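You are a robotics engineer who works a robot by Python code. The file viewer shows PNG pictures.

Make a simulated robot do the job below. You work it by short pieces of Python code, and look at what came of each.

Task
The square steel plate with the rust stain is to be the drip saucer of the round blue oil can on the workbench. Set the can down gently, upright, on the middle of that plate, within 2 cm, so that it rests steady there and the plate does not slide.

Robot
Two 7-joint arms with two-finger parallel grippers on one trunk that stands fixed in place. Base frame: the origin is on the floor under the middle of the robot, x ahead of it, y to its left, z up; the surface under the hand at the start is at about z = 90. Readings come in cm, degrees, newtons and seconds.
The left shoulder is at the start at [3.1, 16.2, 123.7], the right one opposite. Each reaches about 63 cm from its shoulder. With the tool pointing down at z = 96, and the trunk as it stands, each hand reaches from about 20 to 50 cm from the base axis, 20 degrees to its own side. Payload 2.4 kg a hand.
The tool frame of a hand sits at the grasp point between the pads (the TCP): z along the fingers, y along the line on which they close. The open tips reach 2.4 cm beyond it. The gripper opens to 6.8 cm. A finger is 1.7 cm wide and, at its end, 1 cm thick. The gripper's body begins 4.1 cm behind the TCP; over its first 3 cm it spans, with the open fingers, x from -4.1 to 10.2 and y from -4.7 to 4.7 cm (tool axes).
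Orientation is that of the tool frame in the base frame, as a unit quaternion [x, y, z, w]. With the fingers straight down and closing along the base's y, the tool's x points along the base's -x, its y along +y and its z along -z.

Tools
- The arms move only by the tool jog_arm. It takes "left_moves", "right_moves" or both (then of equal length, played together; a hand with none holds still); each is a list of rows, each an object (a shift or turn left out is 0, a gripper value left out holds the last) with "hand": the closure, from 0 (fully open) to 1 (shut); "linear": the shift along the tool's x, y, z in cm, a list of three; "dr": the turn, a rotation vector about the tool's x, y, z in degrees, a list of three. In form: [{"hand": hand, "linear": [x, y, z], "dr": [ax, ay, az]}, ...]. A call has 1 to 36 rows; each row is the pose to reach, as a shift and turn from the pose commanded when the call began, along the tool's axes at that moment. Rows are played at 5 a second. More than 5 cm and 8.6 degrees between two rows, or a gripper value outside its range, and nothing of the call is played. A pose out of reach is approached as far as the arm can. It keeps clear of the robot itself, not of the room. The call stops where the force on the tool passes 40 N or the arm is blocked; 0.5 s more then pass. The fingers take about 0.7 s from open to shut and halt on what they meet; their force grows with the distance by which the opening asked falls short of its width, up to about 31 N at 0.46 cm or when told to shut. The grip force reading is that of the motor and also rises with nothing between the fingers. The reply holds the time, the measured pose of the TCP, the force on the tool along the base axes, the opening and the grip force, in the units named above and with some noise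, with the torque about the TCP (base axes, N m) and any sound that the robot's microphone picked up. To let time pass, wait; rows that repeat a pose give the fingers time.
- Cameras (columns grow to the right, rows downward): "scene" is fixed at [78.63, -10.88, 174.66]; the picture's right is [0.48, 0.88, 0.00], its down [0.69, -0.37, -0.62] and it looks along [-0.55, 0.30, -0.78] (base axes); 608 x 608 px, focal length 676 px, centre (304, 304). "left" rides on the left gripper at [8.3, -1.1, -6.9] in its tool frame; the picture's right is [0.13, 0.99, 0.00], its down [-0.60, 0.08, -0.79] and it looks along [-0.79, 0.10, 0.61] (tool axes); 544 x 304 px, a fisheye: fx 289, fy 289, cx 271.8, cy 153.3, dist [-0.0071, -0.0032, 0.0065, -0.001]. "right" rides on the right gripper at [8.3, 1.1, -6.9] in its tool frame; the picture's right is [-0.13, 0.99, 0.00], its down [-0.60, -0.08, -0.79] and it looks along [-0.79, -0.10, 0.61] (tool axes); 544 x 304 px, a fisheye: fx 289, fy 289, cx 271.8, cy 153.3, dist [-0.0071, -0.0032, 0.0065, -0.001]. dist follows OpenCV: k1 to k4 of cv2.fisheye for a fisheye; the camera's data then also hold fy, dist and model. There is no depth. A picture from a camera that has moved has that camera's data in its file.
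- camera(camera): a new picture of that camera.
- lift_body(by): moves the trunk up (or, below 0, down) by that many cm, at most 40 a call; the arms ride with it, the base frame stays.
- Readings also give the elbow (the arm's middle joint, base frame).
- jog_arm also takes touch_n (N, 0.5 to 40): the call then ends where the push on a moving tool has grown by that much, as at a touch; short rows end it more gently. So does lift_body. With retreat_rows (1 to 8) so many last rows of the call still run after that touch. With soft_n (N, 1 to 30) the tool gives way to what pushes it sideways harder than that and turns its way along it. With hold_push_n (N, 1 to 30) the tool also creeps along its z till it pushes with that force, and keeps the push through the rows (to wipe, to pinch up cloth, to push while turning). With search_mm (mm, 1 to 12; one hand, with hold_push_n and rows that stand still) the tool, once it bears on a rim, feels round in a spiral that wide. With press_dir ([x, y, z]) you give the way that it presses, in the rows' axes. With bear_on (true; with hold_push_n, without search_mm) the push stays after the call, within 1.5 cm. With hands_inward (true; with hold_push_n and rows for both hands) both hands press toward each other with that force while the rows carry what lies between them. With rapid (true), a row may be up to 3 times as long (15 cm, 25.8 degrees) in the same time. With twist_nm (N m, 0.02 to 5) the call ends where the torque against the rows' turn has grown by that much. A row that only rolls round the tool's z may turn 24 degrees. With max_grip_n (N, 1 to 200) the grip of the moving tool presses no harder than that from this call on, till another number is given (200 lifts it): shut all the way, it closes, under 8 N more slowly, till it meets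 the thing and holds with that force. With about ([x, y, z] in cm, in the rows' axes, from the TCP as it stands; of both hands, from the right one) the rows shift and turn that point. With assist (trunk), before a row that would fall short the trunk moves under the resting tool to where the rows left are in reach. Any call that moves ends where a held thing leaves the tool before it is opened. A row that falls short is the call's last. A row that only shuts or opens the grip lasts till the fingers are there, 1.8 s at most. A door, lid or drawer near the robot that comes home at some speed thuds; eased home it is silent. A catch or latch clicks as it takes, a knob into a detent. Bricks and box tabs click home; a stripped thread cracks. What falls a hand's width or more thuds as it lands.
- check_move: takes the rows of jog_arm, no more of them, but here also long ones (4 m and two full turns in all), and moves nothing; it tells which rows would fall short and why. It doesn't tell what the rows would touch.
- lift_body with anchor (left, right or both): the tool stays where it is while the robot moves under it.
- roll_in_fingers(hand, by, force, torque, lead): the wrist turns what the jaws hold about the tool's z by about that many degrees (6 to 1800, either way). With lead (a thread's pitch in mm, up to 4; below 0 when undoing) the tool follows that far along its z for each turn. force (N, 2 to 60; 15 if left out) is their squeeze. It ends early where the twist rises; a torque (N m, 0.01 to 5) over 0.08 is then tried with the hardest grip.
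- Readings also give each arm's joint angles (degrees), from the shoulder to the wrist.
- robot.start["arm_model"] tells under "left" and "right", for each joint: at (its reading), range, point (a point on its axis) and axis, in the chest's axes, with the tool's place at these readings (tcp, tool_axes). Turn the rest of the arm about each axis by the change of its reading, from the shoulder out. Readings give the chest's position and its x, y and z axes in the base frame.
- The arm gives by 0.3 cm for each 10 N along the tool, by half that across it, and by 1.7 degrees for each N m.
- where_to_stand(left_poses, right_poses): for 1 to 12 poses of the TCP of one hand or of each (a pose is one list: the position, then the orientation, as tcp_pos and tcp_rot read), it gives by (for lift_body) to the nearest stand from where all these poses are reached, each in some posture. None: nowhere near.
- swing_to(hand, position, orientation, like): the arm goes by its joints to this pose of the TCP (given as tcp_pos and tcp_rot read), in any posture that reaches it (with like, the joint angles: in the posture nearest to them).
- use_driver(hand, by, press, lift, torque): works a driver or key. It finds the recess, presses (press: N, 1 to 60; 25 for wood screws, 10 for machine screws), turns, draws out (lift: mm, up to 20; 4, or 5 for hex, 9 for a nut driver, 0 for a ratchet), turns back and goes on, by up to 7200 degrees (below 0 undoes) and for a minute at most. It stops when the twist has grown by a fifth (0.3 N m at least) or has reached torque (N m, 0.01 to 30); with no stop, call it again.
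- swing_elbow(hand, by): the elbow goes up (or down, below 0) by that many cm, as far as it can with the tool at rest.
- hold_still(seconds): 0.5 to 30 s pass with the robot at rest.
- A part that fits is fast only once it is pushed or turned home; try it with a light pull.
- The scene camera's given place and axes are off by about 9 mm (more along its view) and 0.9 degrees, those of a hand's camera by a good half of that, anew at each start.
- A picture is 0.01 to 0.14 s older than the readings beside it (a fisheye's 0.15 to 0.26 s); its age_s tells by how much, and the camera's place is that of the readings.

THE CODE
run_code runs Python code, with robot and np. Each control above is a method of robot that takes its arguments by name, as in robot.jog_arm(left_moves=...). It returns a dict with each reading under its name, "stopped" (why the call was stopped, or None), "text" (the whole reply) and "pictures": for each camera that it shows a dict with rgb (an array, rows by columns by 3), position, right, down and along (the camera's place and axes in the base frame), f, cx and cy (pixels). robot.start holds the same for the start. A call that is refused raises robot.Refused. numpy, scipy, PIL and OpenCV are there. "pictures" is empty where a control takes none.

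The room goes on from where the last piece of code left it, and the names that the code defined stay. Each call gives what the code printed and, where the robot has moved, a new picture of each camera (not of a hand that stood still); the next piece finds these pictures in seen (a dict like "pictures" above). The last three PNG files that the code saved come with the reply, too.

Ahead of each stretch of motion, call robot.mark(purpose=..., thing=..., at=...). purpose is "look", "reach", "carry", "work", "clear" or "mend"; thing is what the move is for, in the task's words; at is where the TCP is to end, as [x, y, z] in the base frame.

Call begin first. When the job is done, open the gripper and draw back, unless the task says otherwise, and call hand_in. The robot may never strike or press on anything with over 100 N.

Request:
begin()

```text
The code runs in /workdir/runs/start0.
t: 0.0
left_tcp_pos: [25.38, 34.81, 119.72]
left_tcp_rot: [-0.002, 1.0, 0.0, 0.0]
left_wrist_force: [-0.3, 0.9, -0.3]
left_ft_torque: [0.01, 0.03, 0.02]
left_gripper_width: 6.8
left_grip_force: 0.0
left_joint angles: [17.2, 119.5, -6.8, 109.0, 119.8, -89.1, 13.3]
left_elbow: [2.92, 37.17, 135.55]
right_tcp_pos: [35.55, 4.95, 114.43]
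right_tcp_rot: [0.0, 1.0, 0.0, 0.0]
right_wrist_force: [-0.7, 0.1, -0.9]
right_ft_torque: [-0.04, -0.01, -0.01]
right_gripper_width: 6.8
right_grip_force: 0.1
right_joint angles: [99.5, 4.7, -81.3, 78.8, -85.0, 100.3, -104.9]
right_elbow: [26.89, -15.79, 127.27]
trunk travel left (down, up): [-45.0, 39.9]
chest position: [1.66, 0.39, 123.69]
chest axes: [[0.9988, -0.0003, -0.0483], [0.0002, 1.0, -0.0024], [0.0483, 0.0024, 0.9988]]
at 0 s; pictures: scene, right, left
```

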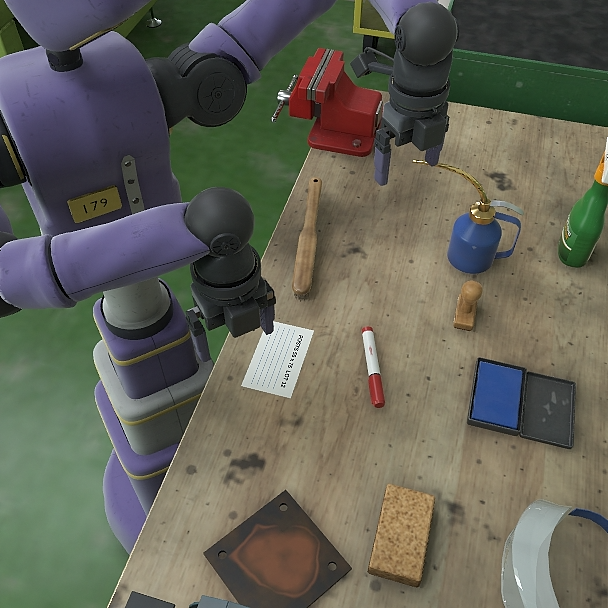

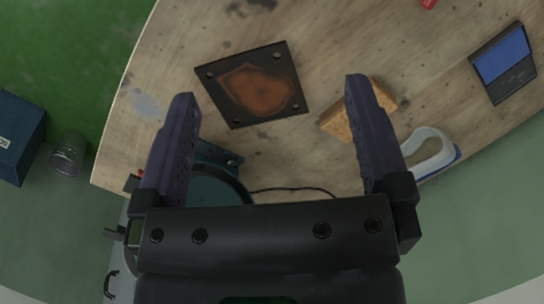

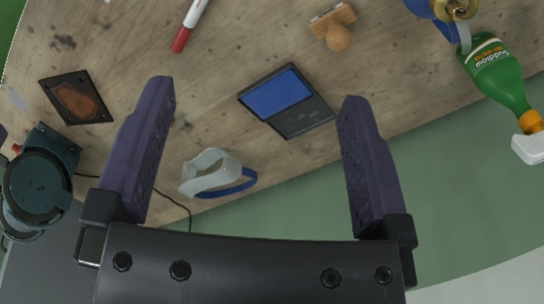

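```python
from PIL import Image
import cv2
st=robot.start
print(st.keys())
P=st['pictures']
for k,v in P.items():
    print(k,{a:(b if a!='rgb' else b.shape) for a,b in v.items()})
print(st['arm_model'])
def ray(p,u,v):
    x=(u-p['cx'])/p['f']; y=(v-p['cy'])/p.get('fy',p['f'])
    if p.get('dist') is not None and p.get('model','')!='':
        und=cv2.fisheye.undistortPoints(np.array([[[x,y]]],float),np.eye(3),np.array(p['dist'],float))[0,0]
        x,y=und
    d=np.array(p['right'])*x+np.array(p['down'])*y+np.array(p['along'])
    return np.array(p['position'],float),d/np.linalg.norm(d)
def onz(p,u,v,z):
    o,d=ray(p,u,v); return o+d*(z-o[2])/d[2]
def crop(p,x0,y0,x1,y1,s,name):
    im=Image.fromarray(np.asarray(p['rgb']).astype('uint8')).crop((x0,y0,x1,y1)).resize(((x1-x0)*s,(y1-y0)*s),Image.BICUBIC); im.save(name)
S=P['scene']
crop(S,400,140,560,340,5,'can.png')
crop(S,190,470,370,608,5,'plate.png')
for n,(u,v) in dict(canbase=(472,258),pl1=(285,490),pl2=(204,552),pl3=(352,568),stamp=(465,320)).items(): print(n,onz(S,u,v,90))
```

```text
dict_keys(['stopped', 'text', 't', 'left_tcp_pos', 'left_tcp_rot', 'left_wrist_force', 'left_ft_torque', 'left_gripper_width', 'left_grip_force', 'left_joint angles', 'left_elbow', 'right_tcp_pos', 'right_tcp_rot', 'right_wrist_force', 'right_ft_torque', 'right_gripper_width', 'right_grip_force', 'right_joint angles', 'right_elbow', 'trunk travel left (down, up)', 'chest position', 'chest axes', 'pictures', 'arm_model'])
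scene {'position': array([ 78.63, -10.88, 174.66]), 'right': array([0.4754, 0.8798, 0.    ]), 'down': array([ 0.6884, -0.372 , -0.6226]), 'along': array([-0.5478,  0.296 , -0.7825]), 'f': 675.5, 'cx': 304.0, 'cy': 304.0, 'age_s': 0.04, 'rgb': (608, 608, 3)}
right {'position': array([ 27.21,   6.09, 121.36]), 'right': array([ 1.287e-01,  9.917e-01, -8.000e-04]), 'down': array([ 0.6041, -0.0778,  0.7932]), 'along': array([ 0.7864, -0.1026, -0.6091]), 'f': 289.0, 'cx': 271.8, 'cy': 153.3, 'fy': 289.0, 'dist': array([-0.0071, -0.0032,  0.0065, -0.001 ]), 'model': 'fisheye', 'age_s': 0.184, 'rgb': (304, 544, 3)}
left {'position': array([ 16.97,  33.58, 126.68]), 'right': array([-0.1289,  0.9917, -0.0016]), 'down': array([0.602 , 0.0795, 0.7945]), 'along': array([ 0.788 ,  0.1015, -0.6073]), 'f': 289.0, 'cx': 271.8, 'cy': 153.3, 'fy': 289.0, 'dist': array([-0.0071, -0.0032,  0.0065, -0.001 ]), 'model': 'fisheye', 'age_s': 0.226, 'rgb': (304, 544, 3)}
{'left': {'at': [17.23, 119.52, -6.84, 109.04, 119.82, -89.07, 13.32], 'range': [[-66.0, 170.0], [-23.0, 147.0], [-147.0, 147.0], [2.0, 144.0], [-164.0, 164.0], [-115.0, 115.0], [-172.0, 172.0]], 'point': [[1.51, 9.82, 0.04], [1.51, 15.93, 0.05], [0.45, 22.17, 3.44], [0.54, 36.87, 11.87], [7.88, 37.46, 13.45], [22.49, 34.03, 13.96], [22.78, 34.06, 8.47]], 'axis': [[0.0001, -1.0, -0.0024], [0.954, -0.0006, 0.2999], [0.1479, -0.869, -0.4722], [0.1454, 0.4913, -0.8587], [-0.973, 0.2283, -0.0342], [-0.2278, -0.9736, -0.0166], [-0.0529, -0.0046, 0.9986]], 'slides': [False, False, False, False, False, False, False], 'tcp': [23.37, 34.11, -2.61], 'tool_axes': [[-0.9986, -0.002, -0.0529], [-0.0023, 1.0, 0.0045], [0.0529, 0.0046, -0.9986]]}, 'right': {'at': [99.52, 4.66, -81.32, 78.77, -85.04, 100.25, -104.94], 'range': [[-66.0, 170.0], [-23.0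, 147.0], [-147.0, 147.0], [2.0, 144.0], [-164.0, 164.0], [-115.0, 115.0], [-172.0, 172.0]], 'point': [[1.51, -10.4, -0.01], [1.51, -16.52, -0.02], [8.56, -17.1, 1.19], [25.15, -15.89, 4.44], [29.37, -9.89, 6.16], [33.03, 4.38, 9.08], [33.31, 4.4, 3.59]], 'axis': [[0.0001, -1.0, -0.0024], [0.1692, 0.0024, -0.9856], [0.9823, -0.0815, 0.1685], [-0.1793, -0.1527, 0.9719], [0.2438, 0.9502, 0.1943], [-0.965, 0.2576, -0.0486], [0.0513, 0.0038, -0.9987]], 'slides': [False, False, False, False, False, False, False], 'tcp': [33.88, 4.44, -7.5], 'tool_axes': [[-0.9987, -0.0002, -0.0513], [-0.0004, 1.0, 0.0038], [0.0513, 0.0038, -0.9987]]}}
canbase [24.12974023 50.90669829 90.        ]
pl1 [45.64938902  4.10273419 90.        ]
pl2 [48.03072193 -8.4365767  90.        ]
pl3 [58.41236144  6.70946442 90.        ]
stamp [34.22257804 41.88411342 90.        ]
at 0 s; pictures: can.png, plate.png
```

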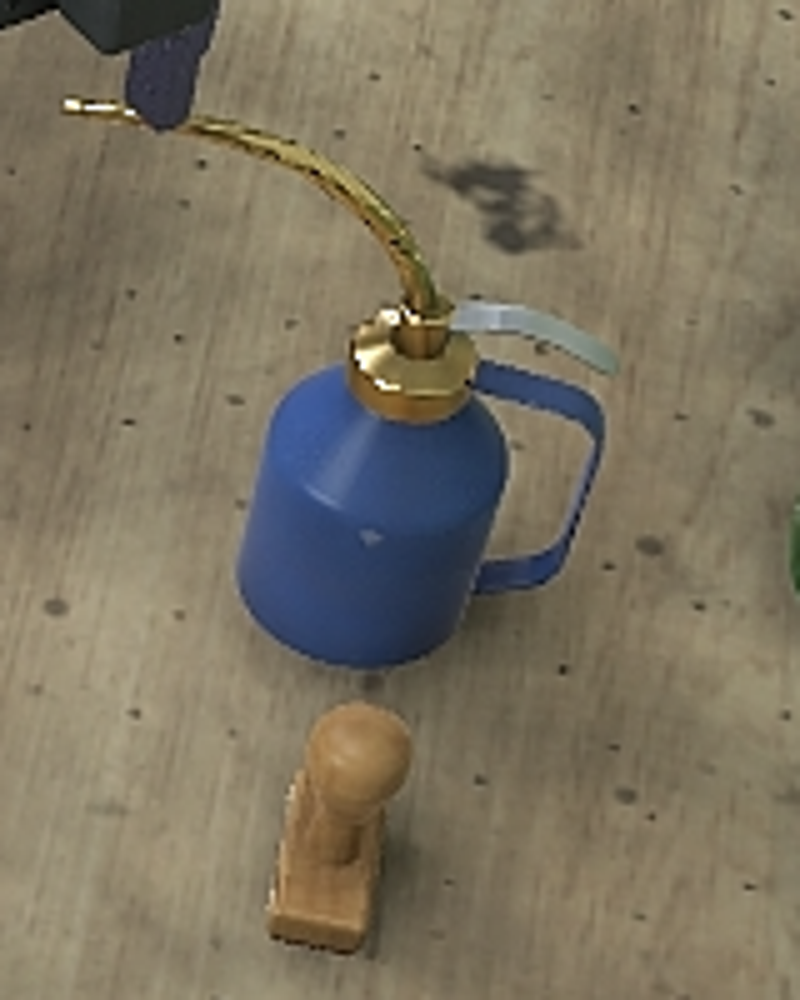

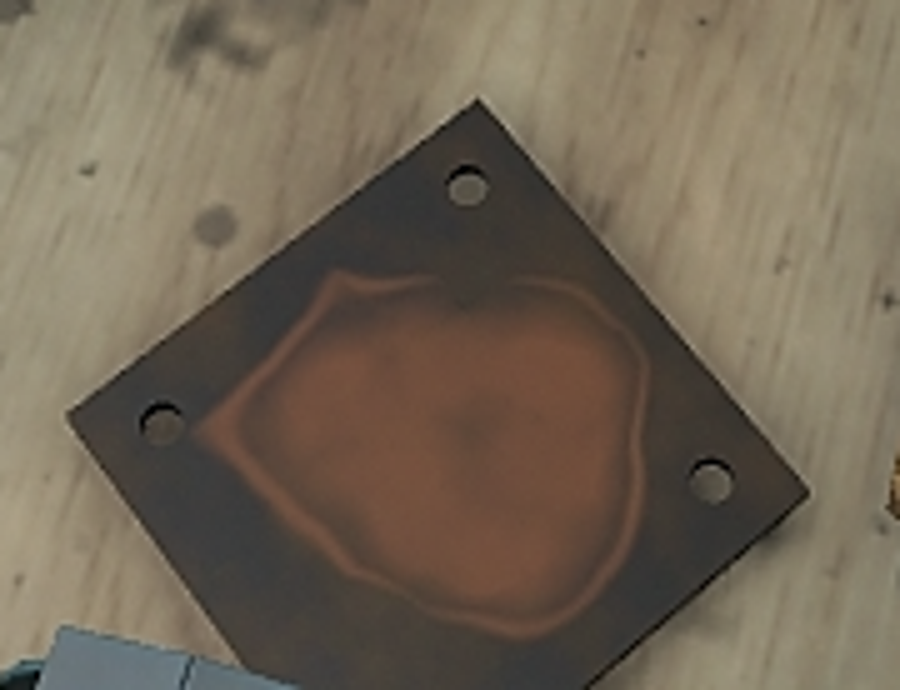

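```python
L=P['left'];R=P['right']
crop(L,380,0,544,170,6,'l.png')
crop(R,170,20,330,210,5,'r.png')
crop(S,0,0,608,608,2,'s.png')
```

```text
at 0 s; pictures: l.png, r.png, s.png
```

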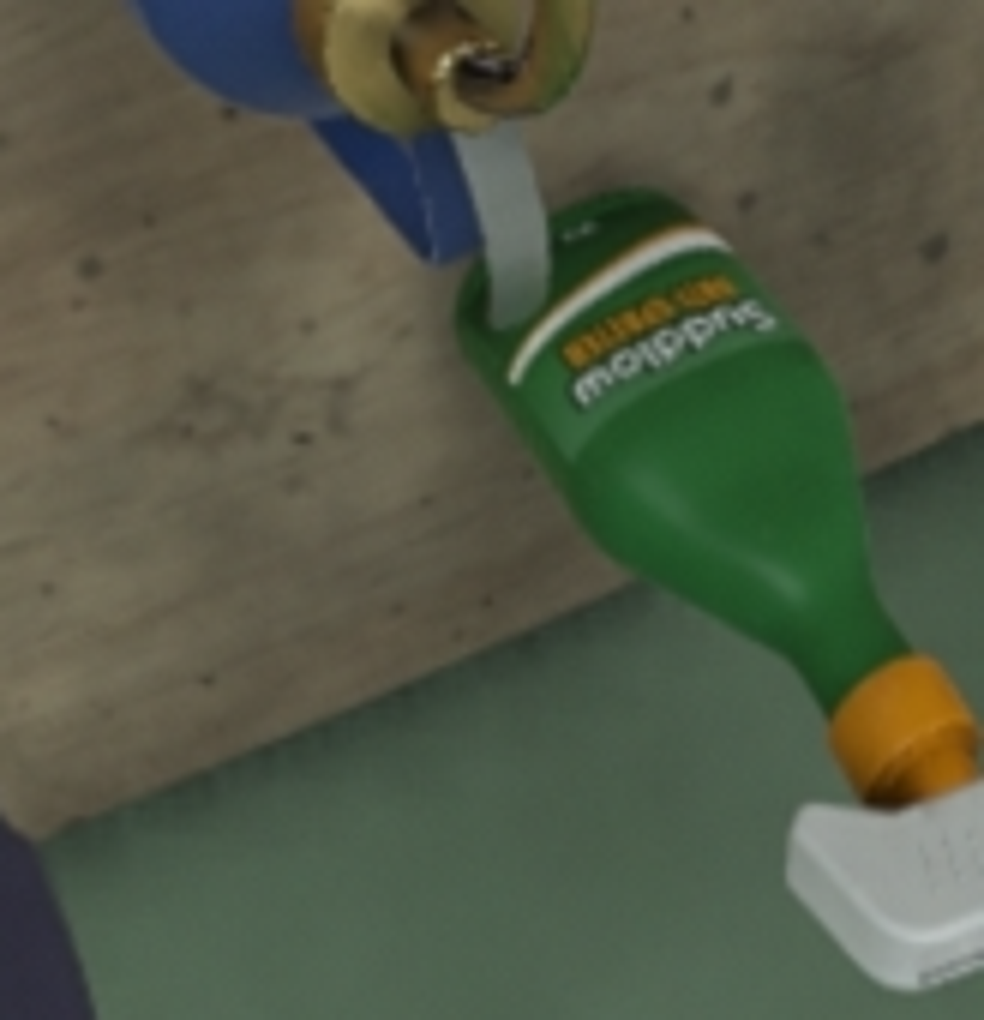

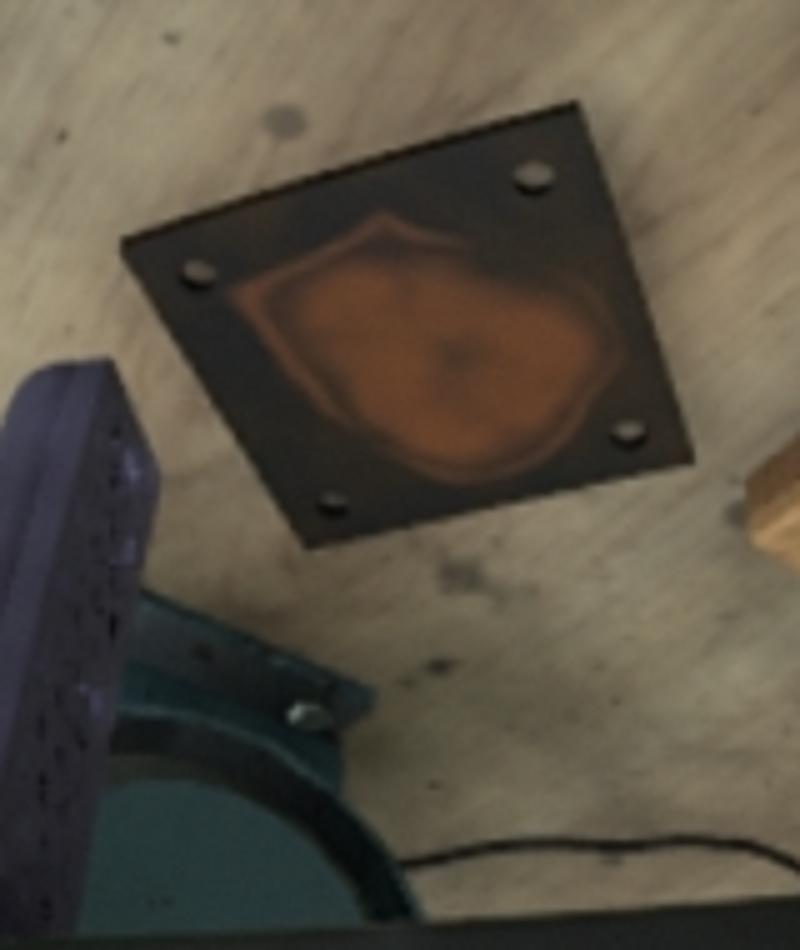

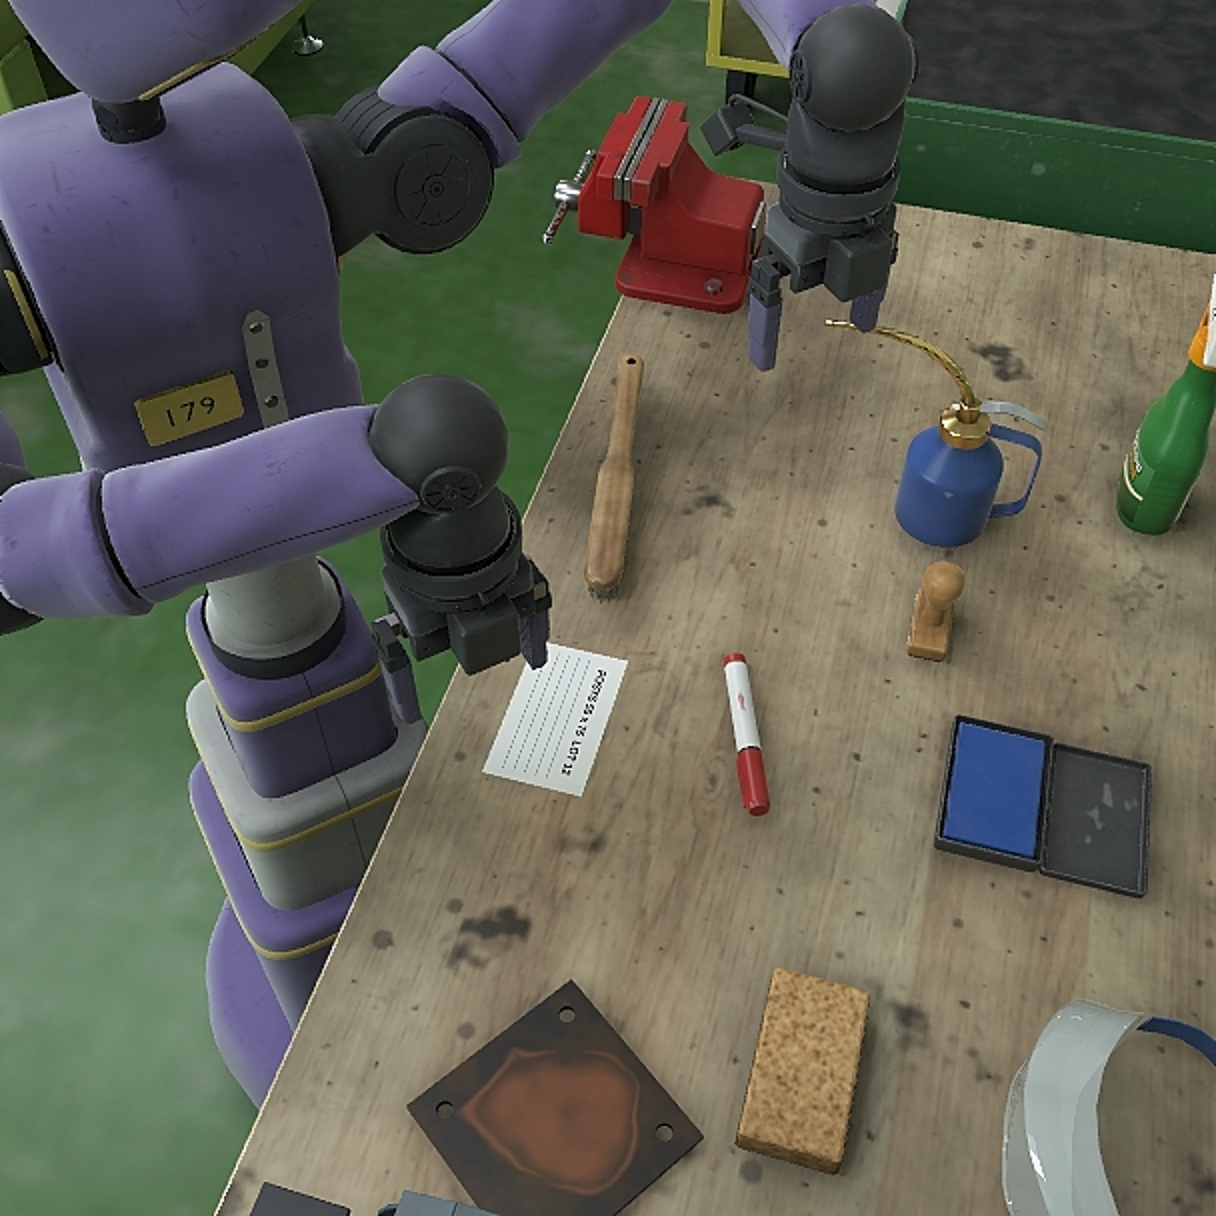

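```python
np.set_printoptions(precision=2,suppress=True)
def tri(*obs):
    A=np.zeros((3,3));b=np.zeros(3);rs=[]
    for p,u,v in obs:
        o,d=ray(p,u,v);M=np.eye(3)-np.outer(d,d);A+=M;b+=M@o;rs.append((o,M))
    x=np.linalg.solve(A,b);return x,[float(np.linalg.norm(M@(x-o)).round(2)) for o,M in rs]
def proj(p,X):
    X=np.atleast_2d(X)-np.array(p['position'])
    c=np.c_[X@p['right'],X@p['down'],X@p['along']]
    if p.get('model')=='fisheye':
        r=np.hypot(c[:,0],c[:,1]);th=np.arctan2(r,c[:,2]);k=p['dist']
        td=th*(1+k[0]*th**2+k[1]*th**4+k[2]*th**6+k[3]*th**8)
        return np.c_[p['cx']+p['f']*td*c[:,0]/r,p['cy']+p['fy']*td*c[:,1]/r]
    return np.c_[p['cx']+p['f']*c[:,0]/c[:,2],p['cy']+p['f']*c[:,1]/c[:,2]]
sp=lambda x,y:(S,190+x/5-.5,470+y/5-.5)
rp=lambda x,y:(R,170+x/5-.5,20+y/5-.5)
sc=lambda x,y:(S,400+x/5-.5,140+y/5-.5)
lp=lambda x,y:(L,380+x/6-.5,y/6-.5)
for a,b in [((478,97),(578,104)),((66,414),(122,246)),((810,491),(694,462)),((467,185),(534,176)),((162,423),(198,273)),((711,481),(629,431))]:
    print(tri(sp(*a),rp(*b)), onz(*sp(*a),90.4), onz(*rp(*b),90.4))
print('4th',onz(*rp(306,549),90.4))
print('lever tip',tri(sc(614,368),lp(522,320)))
print('pump top',tri(sc(427,312),lp(485,75)))
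print('handle corner',tri(sc(598,420),lp(455,260)))
print('stamp knob',tri(sc(360,755),(L,338,39)))
print('marker tip',tri((S,379,404),(L,176,51)))
print('pad corner',tri((S,478.5,358),(L,292,62)))
print('pad corner',tri((S,572,447),(L,288,141)))
crop(L,0,0,380,240,3,'l.png')
```

```text
(array([45.47,  4.8 , 89.63]), [0.55, 0.55]) [45.68  4.11 90.4 ] [45.16  5.35 90.4 ]
(array([48.05, -8.01, 89.41]), [0.62, 0.62]) [48.13 -8.6  90.4 ] [47.6 -7.  90.4]
(array([58.32,  7.19, 89.72]), [0.45, 0.45]) [58.45  6.59 90.4 ] [57.78  7.61 90.4 ]
(array([47.48,  3.45, 89.64]), [0.56, 0.56]) [47.65  2.77 90.4 ] [47.15  4.04 90.4 ]
(array([49.35, -6.06, 89.46]), [0.54, 0.54]) [49.46 -6.61 90.4 ] [48.86 -5.21 90.4 ]
(array([56.94,  5.25, 89.55]), [0.5, 0.5]) [57.1   4.59 90.4 ] [56.29  5.75 90.4 ]
4th [60.09 -4.84 90.4 ]
lever tip (array([ 27.52,  55.89, 101.92]), [0.85, 0.85])
pump top (array([ 23.14,  52.02, 102.35]), [0.88, 0.88])
handle corner (array([27.71, 55.73, 99.74]), [0.74, 0.74])
stamp knob (array([33.1 , 43.29, 95.61]), [0.54, 0.54])
marker tip (array([40.83, 21.97, 90.32]), [0.22, 0.22])
pad corner (array([41.18, 39.48, 90.29]), [0.3, 0.3])
pad corner (array([59.06, 41.75, 90.6 ]), [0.5, 0.5])
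at 0 s; pictures: l.png
```

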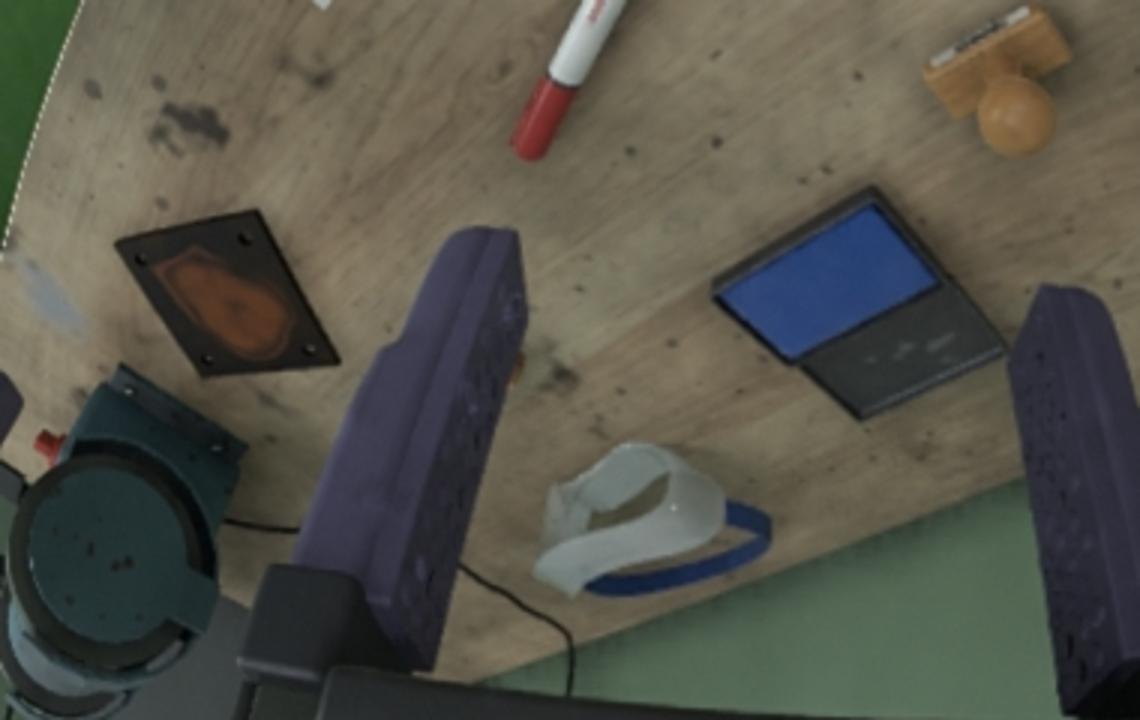

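```python
def avg(cam,n=5):
    ps=[robot.camera(camera=cam)['pictures'][cam] for i in range(n)]
    q=dict(ps[-1]); q['rgb']=np.mean([np.asarray(p['rgb'],float) for p in ps],0)
    for k in ['position','right','down','along']: q[k]=np.mean([p[k] for p in ps],0)
    return q
S0=avg('scene');L0=avg('left');R0=avg('right')
for q in (S0,L0,R0): print(q['position'],q['right'],q['along'])
def ortho(p,x0,x1,y0,y1,z,res=0.1):
    xs=np.arange(x0,x1,res);ys=np.arange(y0,y1,res)
    X,Y=np.meshgrid(xs,ys,indexing='ij')
    uv=proj(p,np.c_[X.ravel(),Y.ravel(),np.full(X.size,z)]).reshape(X.shape+(2,)).astype('float32')
    return cv2.remap(np.asarray(p['rgb'],'float32'),uv[...,0],uv[...,1],cv2.INTER_CUBIC).clip(0,255)
o=[ortho(p,15,75,-20,75,89.5,0.125) for p in (S0,L0,R0)]
Image.fromarray(np.hstack(o).astype('uint8')).save('o.png')
crop(S0,440,185,530,280,11,'can.png')
a=Image.fromarray(S0['rgb'].astype('uint8'))
im=Image.new('RGB',(1440,900))
im.paste(a.crop((340,40,460,190)).resize((720,900),Image.BICUBIC),(0,0))
im.paste(a.crop((170,220,290,370)).resize((720,900),Image.BICUBIC),(720,0));im.save('g.png')
```

```text
[ 78.63 -10.88 174.66] [0.48 0.88 0.  ] [-0.55  0.3  -0.78]
[ 16.97  33.58 126.68] [-0.13  0.99 -0.  ] [ 0.79  0.1  -0.61]
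[ 27.21   6.09 121.36] [ 0.13  0.99 -0.  ] [ 0.79 -0.1  -0.61]
at 0 s; pictures: can.png, g.png
```

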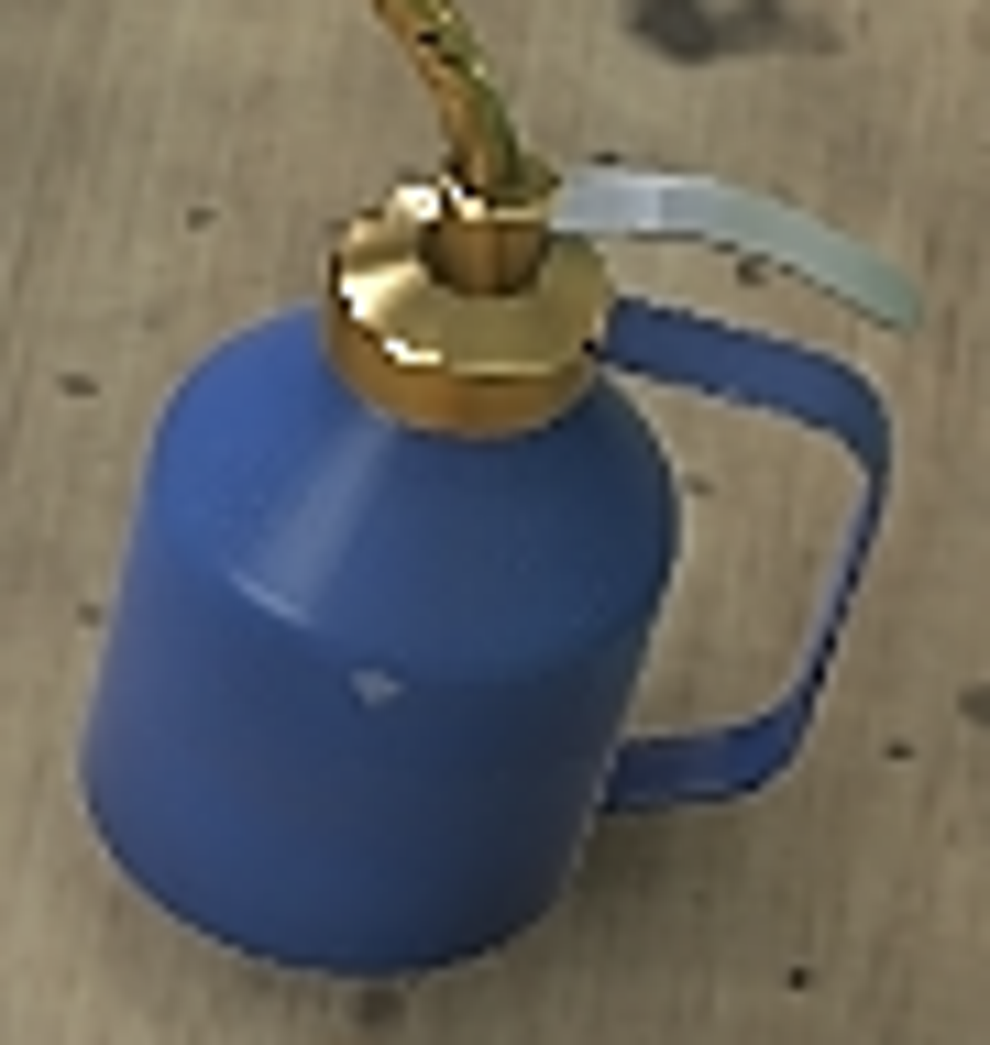

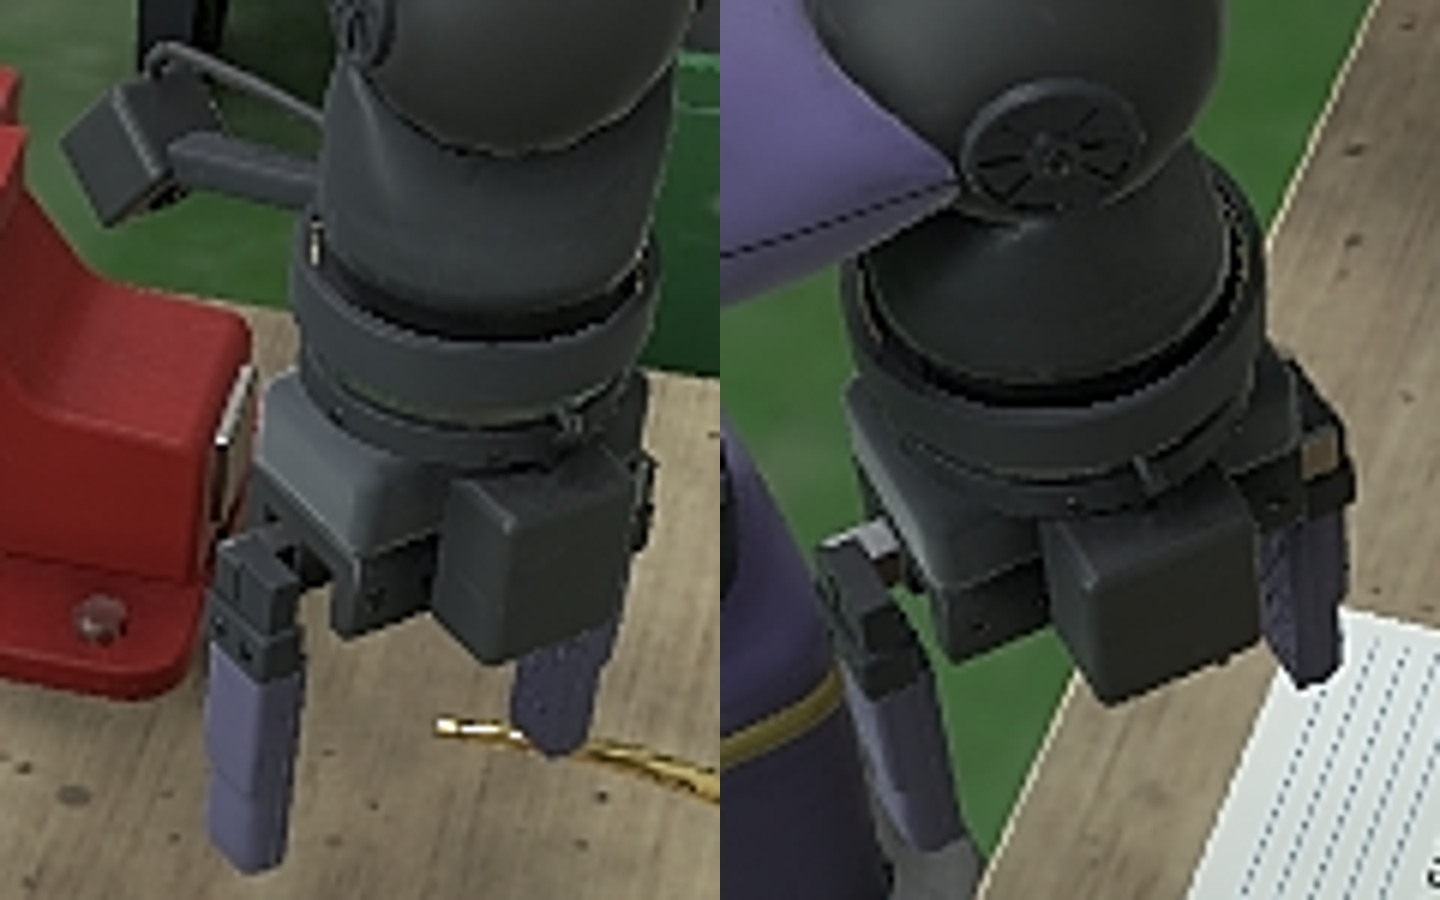

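```python
Image.fromarray(np.vstack(o).astype('uint8')).save('o.png')
from scipy.spatial.transform import Rotation as Rot
for h in ('left','right'):
    p=np.array(st[h+'_tcp_pos']);Rm=Rot.from_quat(st[h+'_tcp_rot'])
    pts=p+Rm.apply([[0,-3.4,2.4],[0,-4.4,2.4],[0,3.4,2.4],[0,4.4,2.4]])
    uv=proj(S0,pts)+.5
    print(h,(uv-[340,40])*6 if h=='left' else (uv-[170,220])*6+[720,0])
```

```text
left [[344.18 805.9 ]
 [304.85 820.81]
 [604.58 707.18]
 [641.87 693.04]]
right [[1019.92  757.41]
 [ 971.02  778.22]
 [1342.64  620.03]
 [1388.7   600.42]]
at 0 s; pictures: o.png
```

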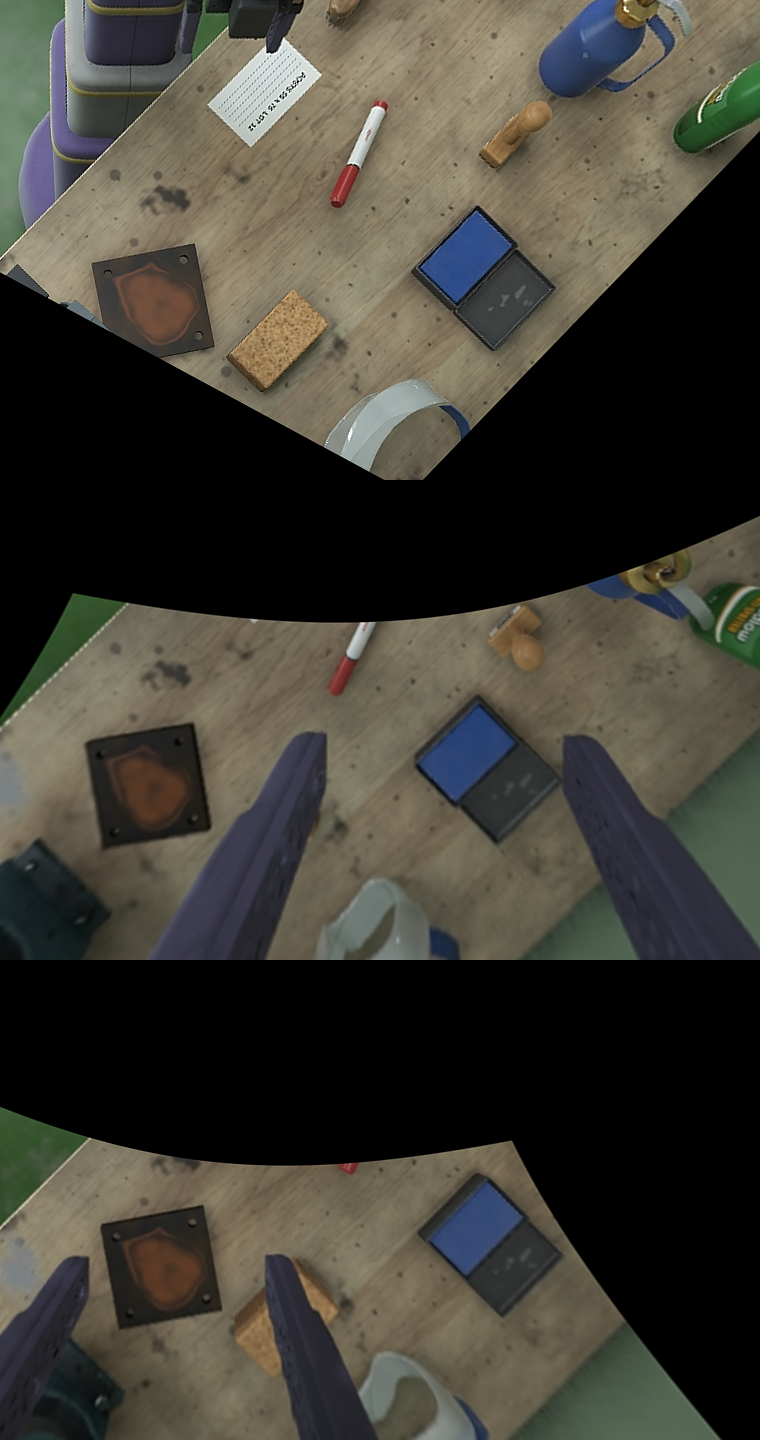

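```python
from scipy.optimize import least_squares
def hp(im):
    g=cv2.cvtColor(im.astype('float32'),cv2.COLOR_RGB2GRAY);return cv2.GaussianBlur(g,(0,0),1.3)-cv2.GaussianBlur(g,(0,0),7)
def wood(im):
    b=cv2.GaussianBlur(im.astype('float32'),(0,0),2)+1
    r,g,bl=b[...,0],b[...,1],b[...,2]
    return (r/g>1.0)&(r/g<1.25)&(g/bl>1.03)&(g/bl<1.45)&(g>55)
def match(pa,pb,box,z,res=0.125,w=22,sr=22,step=24,th=0.7):
    A=ortho(pa,*box,z,res);B=ortho(pb,*box,z,res);a=hp(A);b=hp(B);ma=wood(A);mb=wood(B);out=[]
    for i in range(w+sr,a.shape[0]-w-sr,step):
        for j in range(w+sr,a.shape[1]-w-sr,step):
            if ma[i-w-4:i+w+4,j-w-4:j+w+4].mean()<0.985: continue
            c=cv2.matchTemplate(b[i-w-sr:i+w+sr+1,j-w-sr:j+w+sr+1],a[i-w:i+w+1,j-w:j+w+1],cv2.TM_CCOEFF_NORMED)
            k,l=np.unravel_index(c.argmax(),c.shape)
            if c.max()<th or not(0<k<2*sr and 0<l<2*sr): continue
            if mb[i+k-sr-w:i+k-sr+w,j+l-sr-w:j+l-sr+w].mean()<0.97: continue
            dk=(c[k-1,l]-c[k+1,l])/(2*(c[k-1,l]-2*c[k,l]+c[k+1,l]));dl=(c[k,l-1]-c[k,l+1])/(2*(c[k,l-1]-2*c[k,l]+c[k,l+1]))
            Xa=[box[0]+i*res,box[2]+j*res,z];Xb=[box[0]+(i+k-sr+dk)*res,box[2]+(j+l-sr+dl)*res,z]
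            out.append((proj(pa,Xa)[0],proj(pb,Xb)[0],Xa,np.subtract(Xb,Xa),c.max()))
    return out
box=(15,75,-20,75)
mLS=match(L0,S0,box,89.5);mRS=match(R0,S0,box,89.5)
print(len(mLS),len(mRS))
def adj(p,d):
    q=dict(p);M=np.array([p['right'],p['down'],p['along']]).T
    q['position']=np.array(p['position'])+M@d[:3];M2=M@Rot.from_rotvec(np.radians(d[3:])).as_matrix()
    q['right'],q['down'],q['along']=M2.T;return q
tips=[]
for h,obs in (('left',[((0,-4.3,2.35),(245,870)),((0,3.4,2.4),(550,755))]),('right',[((0,-4.3,2.35),(920,838)),((0,3.4,2.4),(1290,675))])):
    for t,uv in obs:
        X=np.array(st[h+'_tcp_pos'])+Rot.from_quat(st[h+'_tcp_rot']).apply(t)
        uv=np.array(uv)/6+[340,40]-.5 if h=='left' else (np.array(uv)-[720,0])/6+[170,220]-.5
        tips.append((X,uv))
extra=[(sc(614,368),lp(522,320)),(sc(427,312),lp(485,80))]
def res(x):
    s,l,r=adj(S0,x[:6]),adj(L0,x[6:12]),adj(R0,x[12:18]);z=x[18];e=[]
    for c,m in((l,mLS),(r,mRS)):
        for a,b,*_ in m: e+=list((proj(s,onz(c,*a,z))[0]-b)/0.6)
    for X,uv in tips: e+=list((proj(s,X)[0]-uv)/1.5)
    for a,b in extra: 
        o1,d1=ray(s,*a[1:]);o2,d2=ray(l,*b[1:]);n=np.cross(d1,d2);e.append((o1-o2)@n/np.linalg.norm(n)/0.25)
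    e+=list(x[:3]/0.6)+list(x[3:6]/0.6)+list(x[6:18]/0.33)
    return np.array(e)
x0=np.zeros(19);x0[18]=89.5
sol=least_squares(res,x0,loss='soft_l1',f_scale=2);X0=sol.x
print(X0, np.sqrt(np.diag(np.linalg.inv(sol.jac.T@sol.jac))));e=res(X0);print(np.median(abs(e)),e[-28:])
Sa,La,Ra=adj(S0,X0[:6]),adj(L0,X0[6:12]),adj(R0,X0[12:18])
for a,b in extra: print(tri((Sa,*a[1:]),(La,*b[1:])))
for a,b in [((478,97),(578,104)),((66,414),(122,246)),((810,491),(694,462))]:
    print(tri((Sa,*sp(*a)[1:]),(Ra,*rp(*b)[1:])))
```

```text
62 27
[ 0.41 -0.33  0.23  0.52  0.44  0.51  0.44 -0.11  0.39 -0.16  0.27 -0.5
 -0.05  0.45 -1.04  0.07  0.03  0.29 90.22] [0.32 0.24 0.38 0.16 0.22 0.18 0.23 0.25 0.14 0.11 0.18 0.13 0.14 0.27
 0.14 0.2  0.21 0.16 0.32]
0.20985705288235845 [ 0.77 -0.52 -0.41 -0.25  0.26 -0.26  0.07  0.15  0.75  0.88  0.69 -0.54
  0.38  0.87  0.73  0.85  1.32 -0.33  1.17 -0.47  0.83 -1.53 -0.16  1.35
 -3.16  0.21  0.08  0.86]
(array([ 27.55,  56.92, 102.05]), [0.09, 0.09])
(array([ 23.25,  52.84, 102.77]), [0.11, 0.11])
(array([45.  ,  5.46, 90.65]), [0.01, 0.01])
(array([47.38, -7.23, 90.68]), [0.07, 0.07])
(array([57.86,  7.74, 90.73]), [0.03, 0.03])
at 0 s; pictures: none, as the robot has not moved
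```

```python
c11=lambda pts:np.array(pts)/11+[440,185]-.5
zt=X0[18]
base=c11([(82,780),(100,850),(170,920),(260,965),(360,978),(470,955),(550,900),(585,840)])
capt=c11([(330,270),(350,315),(400,355),(480,372),(570,350),(615,290),(370,210)])
capb=c11([(328,345),(355,390),(400,422),(470,437),(550,415),(590,375)])
def rad(pts,z,c): return np.array([np.linalg.norm(onz(Sa,*p,z)[:2]-c) for p in pts])
def f(x):
    c=x[:2]
    return np.r_[rad(base,zt+0.15,c)-x[2],rad(capt,x[3],c)-x[5],rad(capb,x[4],c)-x[5],onz(Sa,*c11([497,185]),x[6])[:2]-c]
s=least_squares(f,[23.3,52.5,4,101,100,2,102.7]);print(s.x,s.fun)
C=s.x[:2]
for az in (38,43,48):
    hd=np.array([np.cos(np.radians(az)),np.sin(np.radians(az)),0]);n=np.array([-hd[1],hd[0],0])
    def inpl(u,v):
        o,d=ray(Sa,u,v);X=o+d*((np.r_[C,0]-o)@n)/(d@n);return np.array([(X-np.r_[C,0])@hd,X[2]])
    print(az,'spout',[inpl(*sc(*q)[1:]) for q in [(425,305),(400,250),(360,200),(300,157),(200,125),(65,104)]])
    print(' lever',[inpl(*c11(q)) for q in [(560,205),(700,205),(800,240),(915,310)]])
    print(' handle',[inpl(*c11(q)) for q in [(615,330),(820,390),(880,460),(800,720),(740,765),(615,775)]])
print('bottle base',onz(Sa,575,255,zt),'stamp',tri((Sa,*sc(360,755)[1:]),(La,338,39)))
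print('vise',onz(Sa,368,154,zt),onz(Sa,308,143,zt),'brush',onz(Sa,315,178,zt+1),onz(Sa,302,295,zt+2))
print('edge',onz(Sa,310,150,zt),onz(Sa,110,605,zt))
for u,v in [(122/3,366/3),(247/3,447/3)]: print('grinder base',onz(La,u,v,zt+1))
print('grinder', tri((La,215/3,447/3),(Ra,*rp(310,712)[1:])))
```

```text
[ 23.33  52.59   3.84 101.14  99.96   1.95 102.96] [-0.06  0.05  0.03  0.06 -0.01 -0.1  -0.06  0.09  0.05  0.04  0.05 -0.04
 -0.09  0.09 -0.04 -0.1  -0.04  0.05  0.05 -0.04  0.03 -0.   -0.  ]
38 spout [array([ -0.07, 103.11]), array([ -1.24, 104.96]), array([ -2.78, 106.43]), array([ -4.85, 107.44]), array([ -8.03, 107.66]), array([-12.27, 107.13])]
 lever [array([  0.91, 102.91]), array([  2.75, 103.56]), array([  4.19, 103.42]), array([  5.97, 102.74])]
 handle [array([  2.13, 100.94]), array([  5.09, 100.87]), array([ 6.19, 99.91]), array([ 6.32, 94.59]), array([ 5.71, 93.37]), array([ 4.02, 92.45])]
43 spout [array([ -0.07, 103.11]), array([ -1.23, 105.05]), array([ -2.77, 106.63]), array([ -4.82, 107.78]), array([ -7.95, 108.22]), array([-12.1 , 107.99])]
 lever [array([  0.91, 102.84]), array([  2.76, 103.36]), array([  4.21, 103.11]), array([  6.  , 102.29])]
 handle [array([  2.13, 100.78]), array([  5.11, 100.48]), array([ 6.22, 99.42]), array([ 6.35, 94.06]), array([ 5.74, 92.88]), array([ 4.04, 92.1 ])]
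48 spout [array([ -0.07, 103.12]), array([ -1.24, 105.14]), array([ -2.78, 106.83]), array([ -4.82, 108.12]), array([ -7.94, 108.77]), array([-12.03, 108.82])]
 lever [array([  0.92, 102.77]), array([  2.78, 103.15]), array([  4.25, 102.79]), array([  6.08, 101.83])]
 handle [array([  2.15, 100.61]), array([  5.17, 100.08]), array([ 6.3 , 98.93]), array([ 6.44, 93.52]), array([ 5.81, 92.38]), array([ 4.08, 91.75])]
bottle base [31.71 68.73 90.22] stamp (array([33.01, 44.02, 96.35]), [0.03, 0.03])
vise [-8.4  52.36 90.22] [-17.12  43.74  90.22] brush [-6.22 39.13 91.22] [18.29 22.79 92.22]
edge [-15.    43.01  90.22] [ 47.55 -19.35  90.22]
grinder base [ 59.04 -12.29  91.22]
grinder base [67.74 -3.69 91.22]
grinder (array([67.53, -6.59, 91.75]), [0.05, 0.05])
at 0 s; pictures: none, as the robot has not moved
```

```python
from scipy.interpolate import CubicSpline, PchipInterpolator
def ori(az,th):
    a,t=np.radians([az,th]);z=np.array([np.cos(t)*np.cos(a),np.cos(t)*np.sin(a),-np.sin(t)]);y=np.array([-np.sin(a),np.cos(a),0])
    return Rot.from_matrix(np.c_[np.cross(y,z),y,z])
cmd={h:(np.array(st[h+'_tcp_pos'],float),Rot.from_quat(st[h+'_tcp_rot'])) for h in('left','right')}
def rows(h,poses,hand=None):
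    p0,R0_=cmd[h];out=[]
    for p,Rm in poses:
        r={'linear':[float(v) for v in R0_.inv().apply(np.array(p)-p0)],'dr':[float(v) for v in np.degrees((R0_.inv()*Rm).as_rotvec())]}
        if hand is not None:r['hand']=hand
        out.append(r)
    return out
cap=np.array([23.3,52.7,100.6]);PL=np.array([52.62,0.25,90.7])
AZ,TH=66,16
G=ori(AZ,TH);zG=G.apply([0,0,1]);yG=G.apply([0,1,0])
pg=cap-0.9*zG;pre=cap-8*zG-2.5*yG
print(pg,pre)
seq=[(np.array([24.5,39,110]),ori(40,50)),(pre,ori(72,TH)),(cap-4.5*zG,G),(pg,G),(pg+[0,0,10],G),(np.array([42,28,111]),ori(30,TH)),(np.array([51.7,0.3,110]),ori(-5,TH)),(np.array([51.7,0.3,101.3]),ori(-5,TH))]
rs=[(np.array([32,-10,116]),ori(-15,90))]+[(np.array([25,-26,117]),ori(-35,90))]*7
print(robot.check_move(left_moves=rows('left',seq),right_moves=rows('right',rs))['text'])
print(robot.check_move(left_moves=rows('left',seq[:4]),right_moves=rows('right',rs[:4])))
```

```text
[ 22.95  51.91 100.85] [ 22.46  44.66 102.81]
every row is in reach
{'stopped': None, 'text': 'every row is in reach', 'every row is in reach': '', 'pictures': {}}
at 0 s; pictures: scene
```

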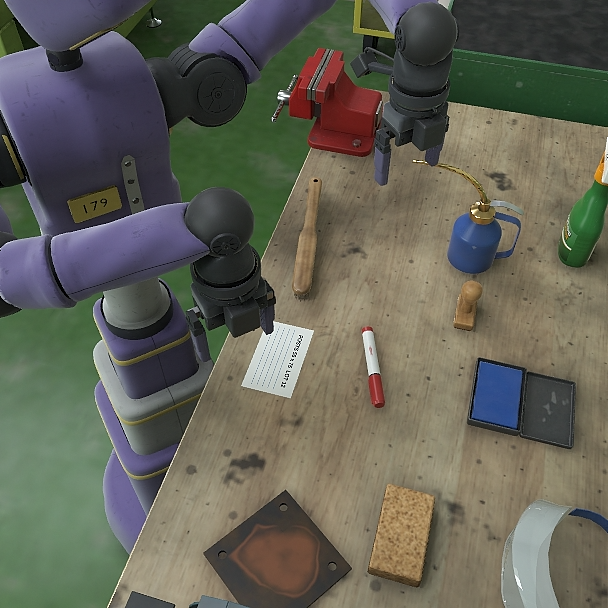

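```python
def spout(az=43.5,c=cap):
    pr=np.array([(0,103.1),(1.23,105.05),(2.77,106.6),(4.8,107.8),(8,108.2),(12.1,108.0)])
    t=np.linspace(0,5,40);r=np.interp(t,range(6),pr[:,0]);z=np.interp(t,range(6),pr[:,1])
    return np.c_[c[0]-r*np.cos(np.radians(az)),c[1]-r*np.sin(np.radians(az)),z]
def dbox(q,lo,hi): return np.linalg.norm(np.maximum(np.maximum(np.array(lo)-q,q-np.array(hi)),0),axis=1)
def clear(p,Rm,pts):
    q=Rm.inv().apply(pts-p)
    d=[dbox(q,(-.9,3.4,-4.1),(.9,4.7,2.4)),dbox(q,(-.9,-4.7,-4.1),(.9,-3.4,2.4)),dbox(q,(-4.1,-4.7,-7.1),(10.2,4.7,-4.1)),
       dbox(q,(0,0,-17),(0,0,-8))-3.8]
    return min(x.min() for x in d)
def bez(ctrl,s):
    c=[np.array(x,float) for x in ctrl]
    while len(c)>1:c=[a*(1-s)+b*s for a,b in zip(c,c[1:])]
    return c[0]
def path(ctrl,n):
    out=[]
    for i in range(1,n+1):
        t=i/n;s=0.25*t+0.75*(3*t*t-2*t**3);v=bez(ctrl,s);out.append((v[:3],ori(v[3],v[4])))
    return out
pre=cap-7.5*zG-1.2*yG
pl=path([[*cmd['left'][0],0,90],[26,37,111,40,55],[23.5,39.5,104.5,72,20],[*pre,70,TH]],20)
pr_=path([[*cmd['right'][0],0,90],[35,-12,116,-15,90],[25,-26,117,-35,90]],20)
stamp=np.array([[33,44,z] for z in range(91,98)])
for p,Rm in pl: print(p,[round(clear(p,Rm,spout(a))-.35,1) for a in(38,43.5,50)],round(clear(p,Rm,stamp)-2,1),(p+Rm.apply([10.2,-1,-7])))
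print(round(clear(pg,G,spout())-.35,1))
print(robot.check_move(left_moves=rows('left',pl),right_moves=rows('right',pr_))['text'])
```

```text
[ 25.41  34.93 119.25] [np.float64(13.7), np.float64(13.1), np.float64(12.4)] 19.5 [ 15.03  33.54 125.91]
[ 25.45  35.11 118.53] [np.float64(13.1), np.float64(12.5), np.float64(11.7)] 18.8 [ 14.84  33.09 124.65]
[ 25.47  35.36 117.59] [np.float64(12.3), np.float64(11.7), np.float64(10.9)] 18.0 [ 14.66  32.48 122.97]
[ 25.47  35.67 116.49] [np.float64(11.5), np.float64(10.8), np.float64(10.0)] 17.2 [ 14.58  31.74 120.94]
[ 25.43  36.04 115.25] [np.float64(10.6), np.float64(9.9), np.float64(9.0)] 16.2 [ 14.64  30.91 118.61]
[ 25.34  36.46 113.93] [np.float64(9.7), np.float64(8.9), np.float64(8.0)] 15.3 [ 14.91  30.09 116.07]
[ 25.2   36.94 112.56] [np.float64(8.8), np.float64(8.1), np.float64(7.1)] 14.4 [ 15.39  29.38 113.41]
[ 24.99  37.48 111.2 ] [np.float64(8.0), np.float64(7.2), np.float64(6.3)] 13.5 [ 16.05  28.89 110.71]
[ 24.73  38.08 109.87] [np.float64(7.1), np.float64(6.5), np.float64(5.5)] 12.0 [ 16.82  28.69 108.07]
[ 24.42  38.74 108.61] [np.float64(6.2), np.float64(5.6), np.float64(4.8)] 10.5 [ 17.6   28.82 105.58]
[ 24.07  39.46 107.45] [np.float64(5.5), np.float64(4.8), np.float64(4.0)] 9.1 [ 18.33  29.26 103.31]
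[ 23.7   40.22 106.41] [np.float64(4.9), np.float64(4.3), np.float64(3.4)] 7.9 [ 18.92  29.96 101.31]
[ 23.32  41.02 105.5 ] [np.float64(4.5), np.float64(4.0), np.float64(3.0)] 6.8 [19.34 30.85 99.6 ]
[ 22.94  41.84 104.72] [np.float64(4.2), np.float64(3.7), np.float64(2.7)] 6.1 [19.59 31.83 98.19]
[ 22.59  42.66 104.09] [np.float64(4.1), np.float64(3.3), np.float64(2.0)] 5.7 [19.69 32.84 97.08]
[ 22.26  43.44 103.6 ] [np.float64(3.7), np.float64(2.6), np.float64(1.3)] 5.5 [19.66 33.8  96.23]
[ 21.98  44.17 103.22] [np.float64(3.0), np.float64(1.9), np.float64(0.6)] 5.5 [19.55 34.67 95.62]
[ 21.75  44.8  102.95] [np.float64(2.4), np.float64(1.3), np.float64(0.1)] 5.6 [19.4 35.4 95.2]
[ 21.57  45.3  102.77] [np.float64(1.9), np.float64(0.9), np.float64(-0.2)] 5.8 [19.25 35.96 94.94]
[ 21.46  45.63 102.67] [np.float64(1.6), np.float64(0.6), np.float64(-0.3)] 5.9 [19.14 36.32 94.79]
0.8
left hand would fall short: row 10, 11, 12 (row 10: joint 4 at its end (1 is at the shoulder); short by 1.4 cm and 8.0 degrees; another posture of the arm reaches the last pose; with assist the robot looks for a place from which the rows are in reach)
at 0 s; pictures: scene
```

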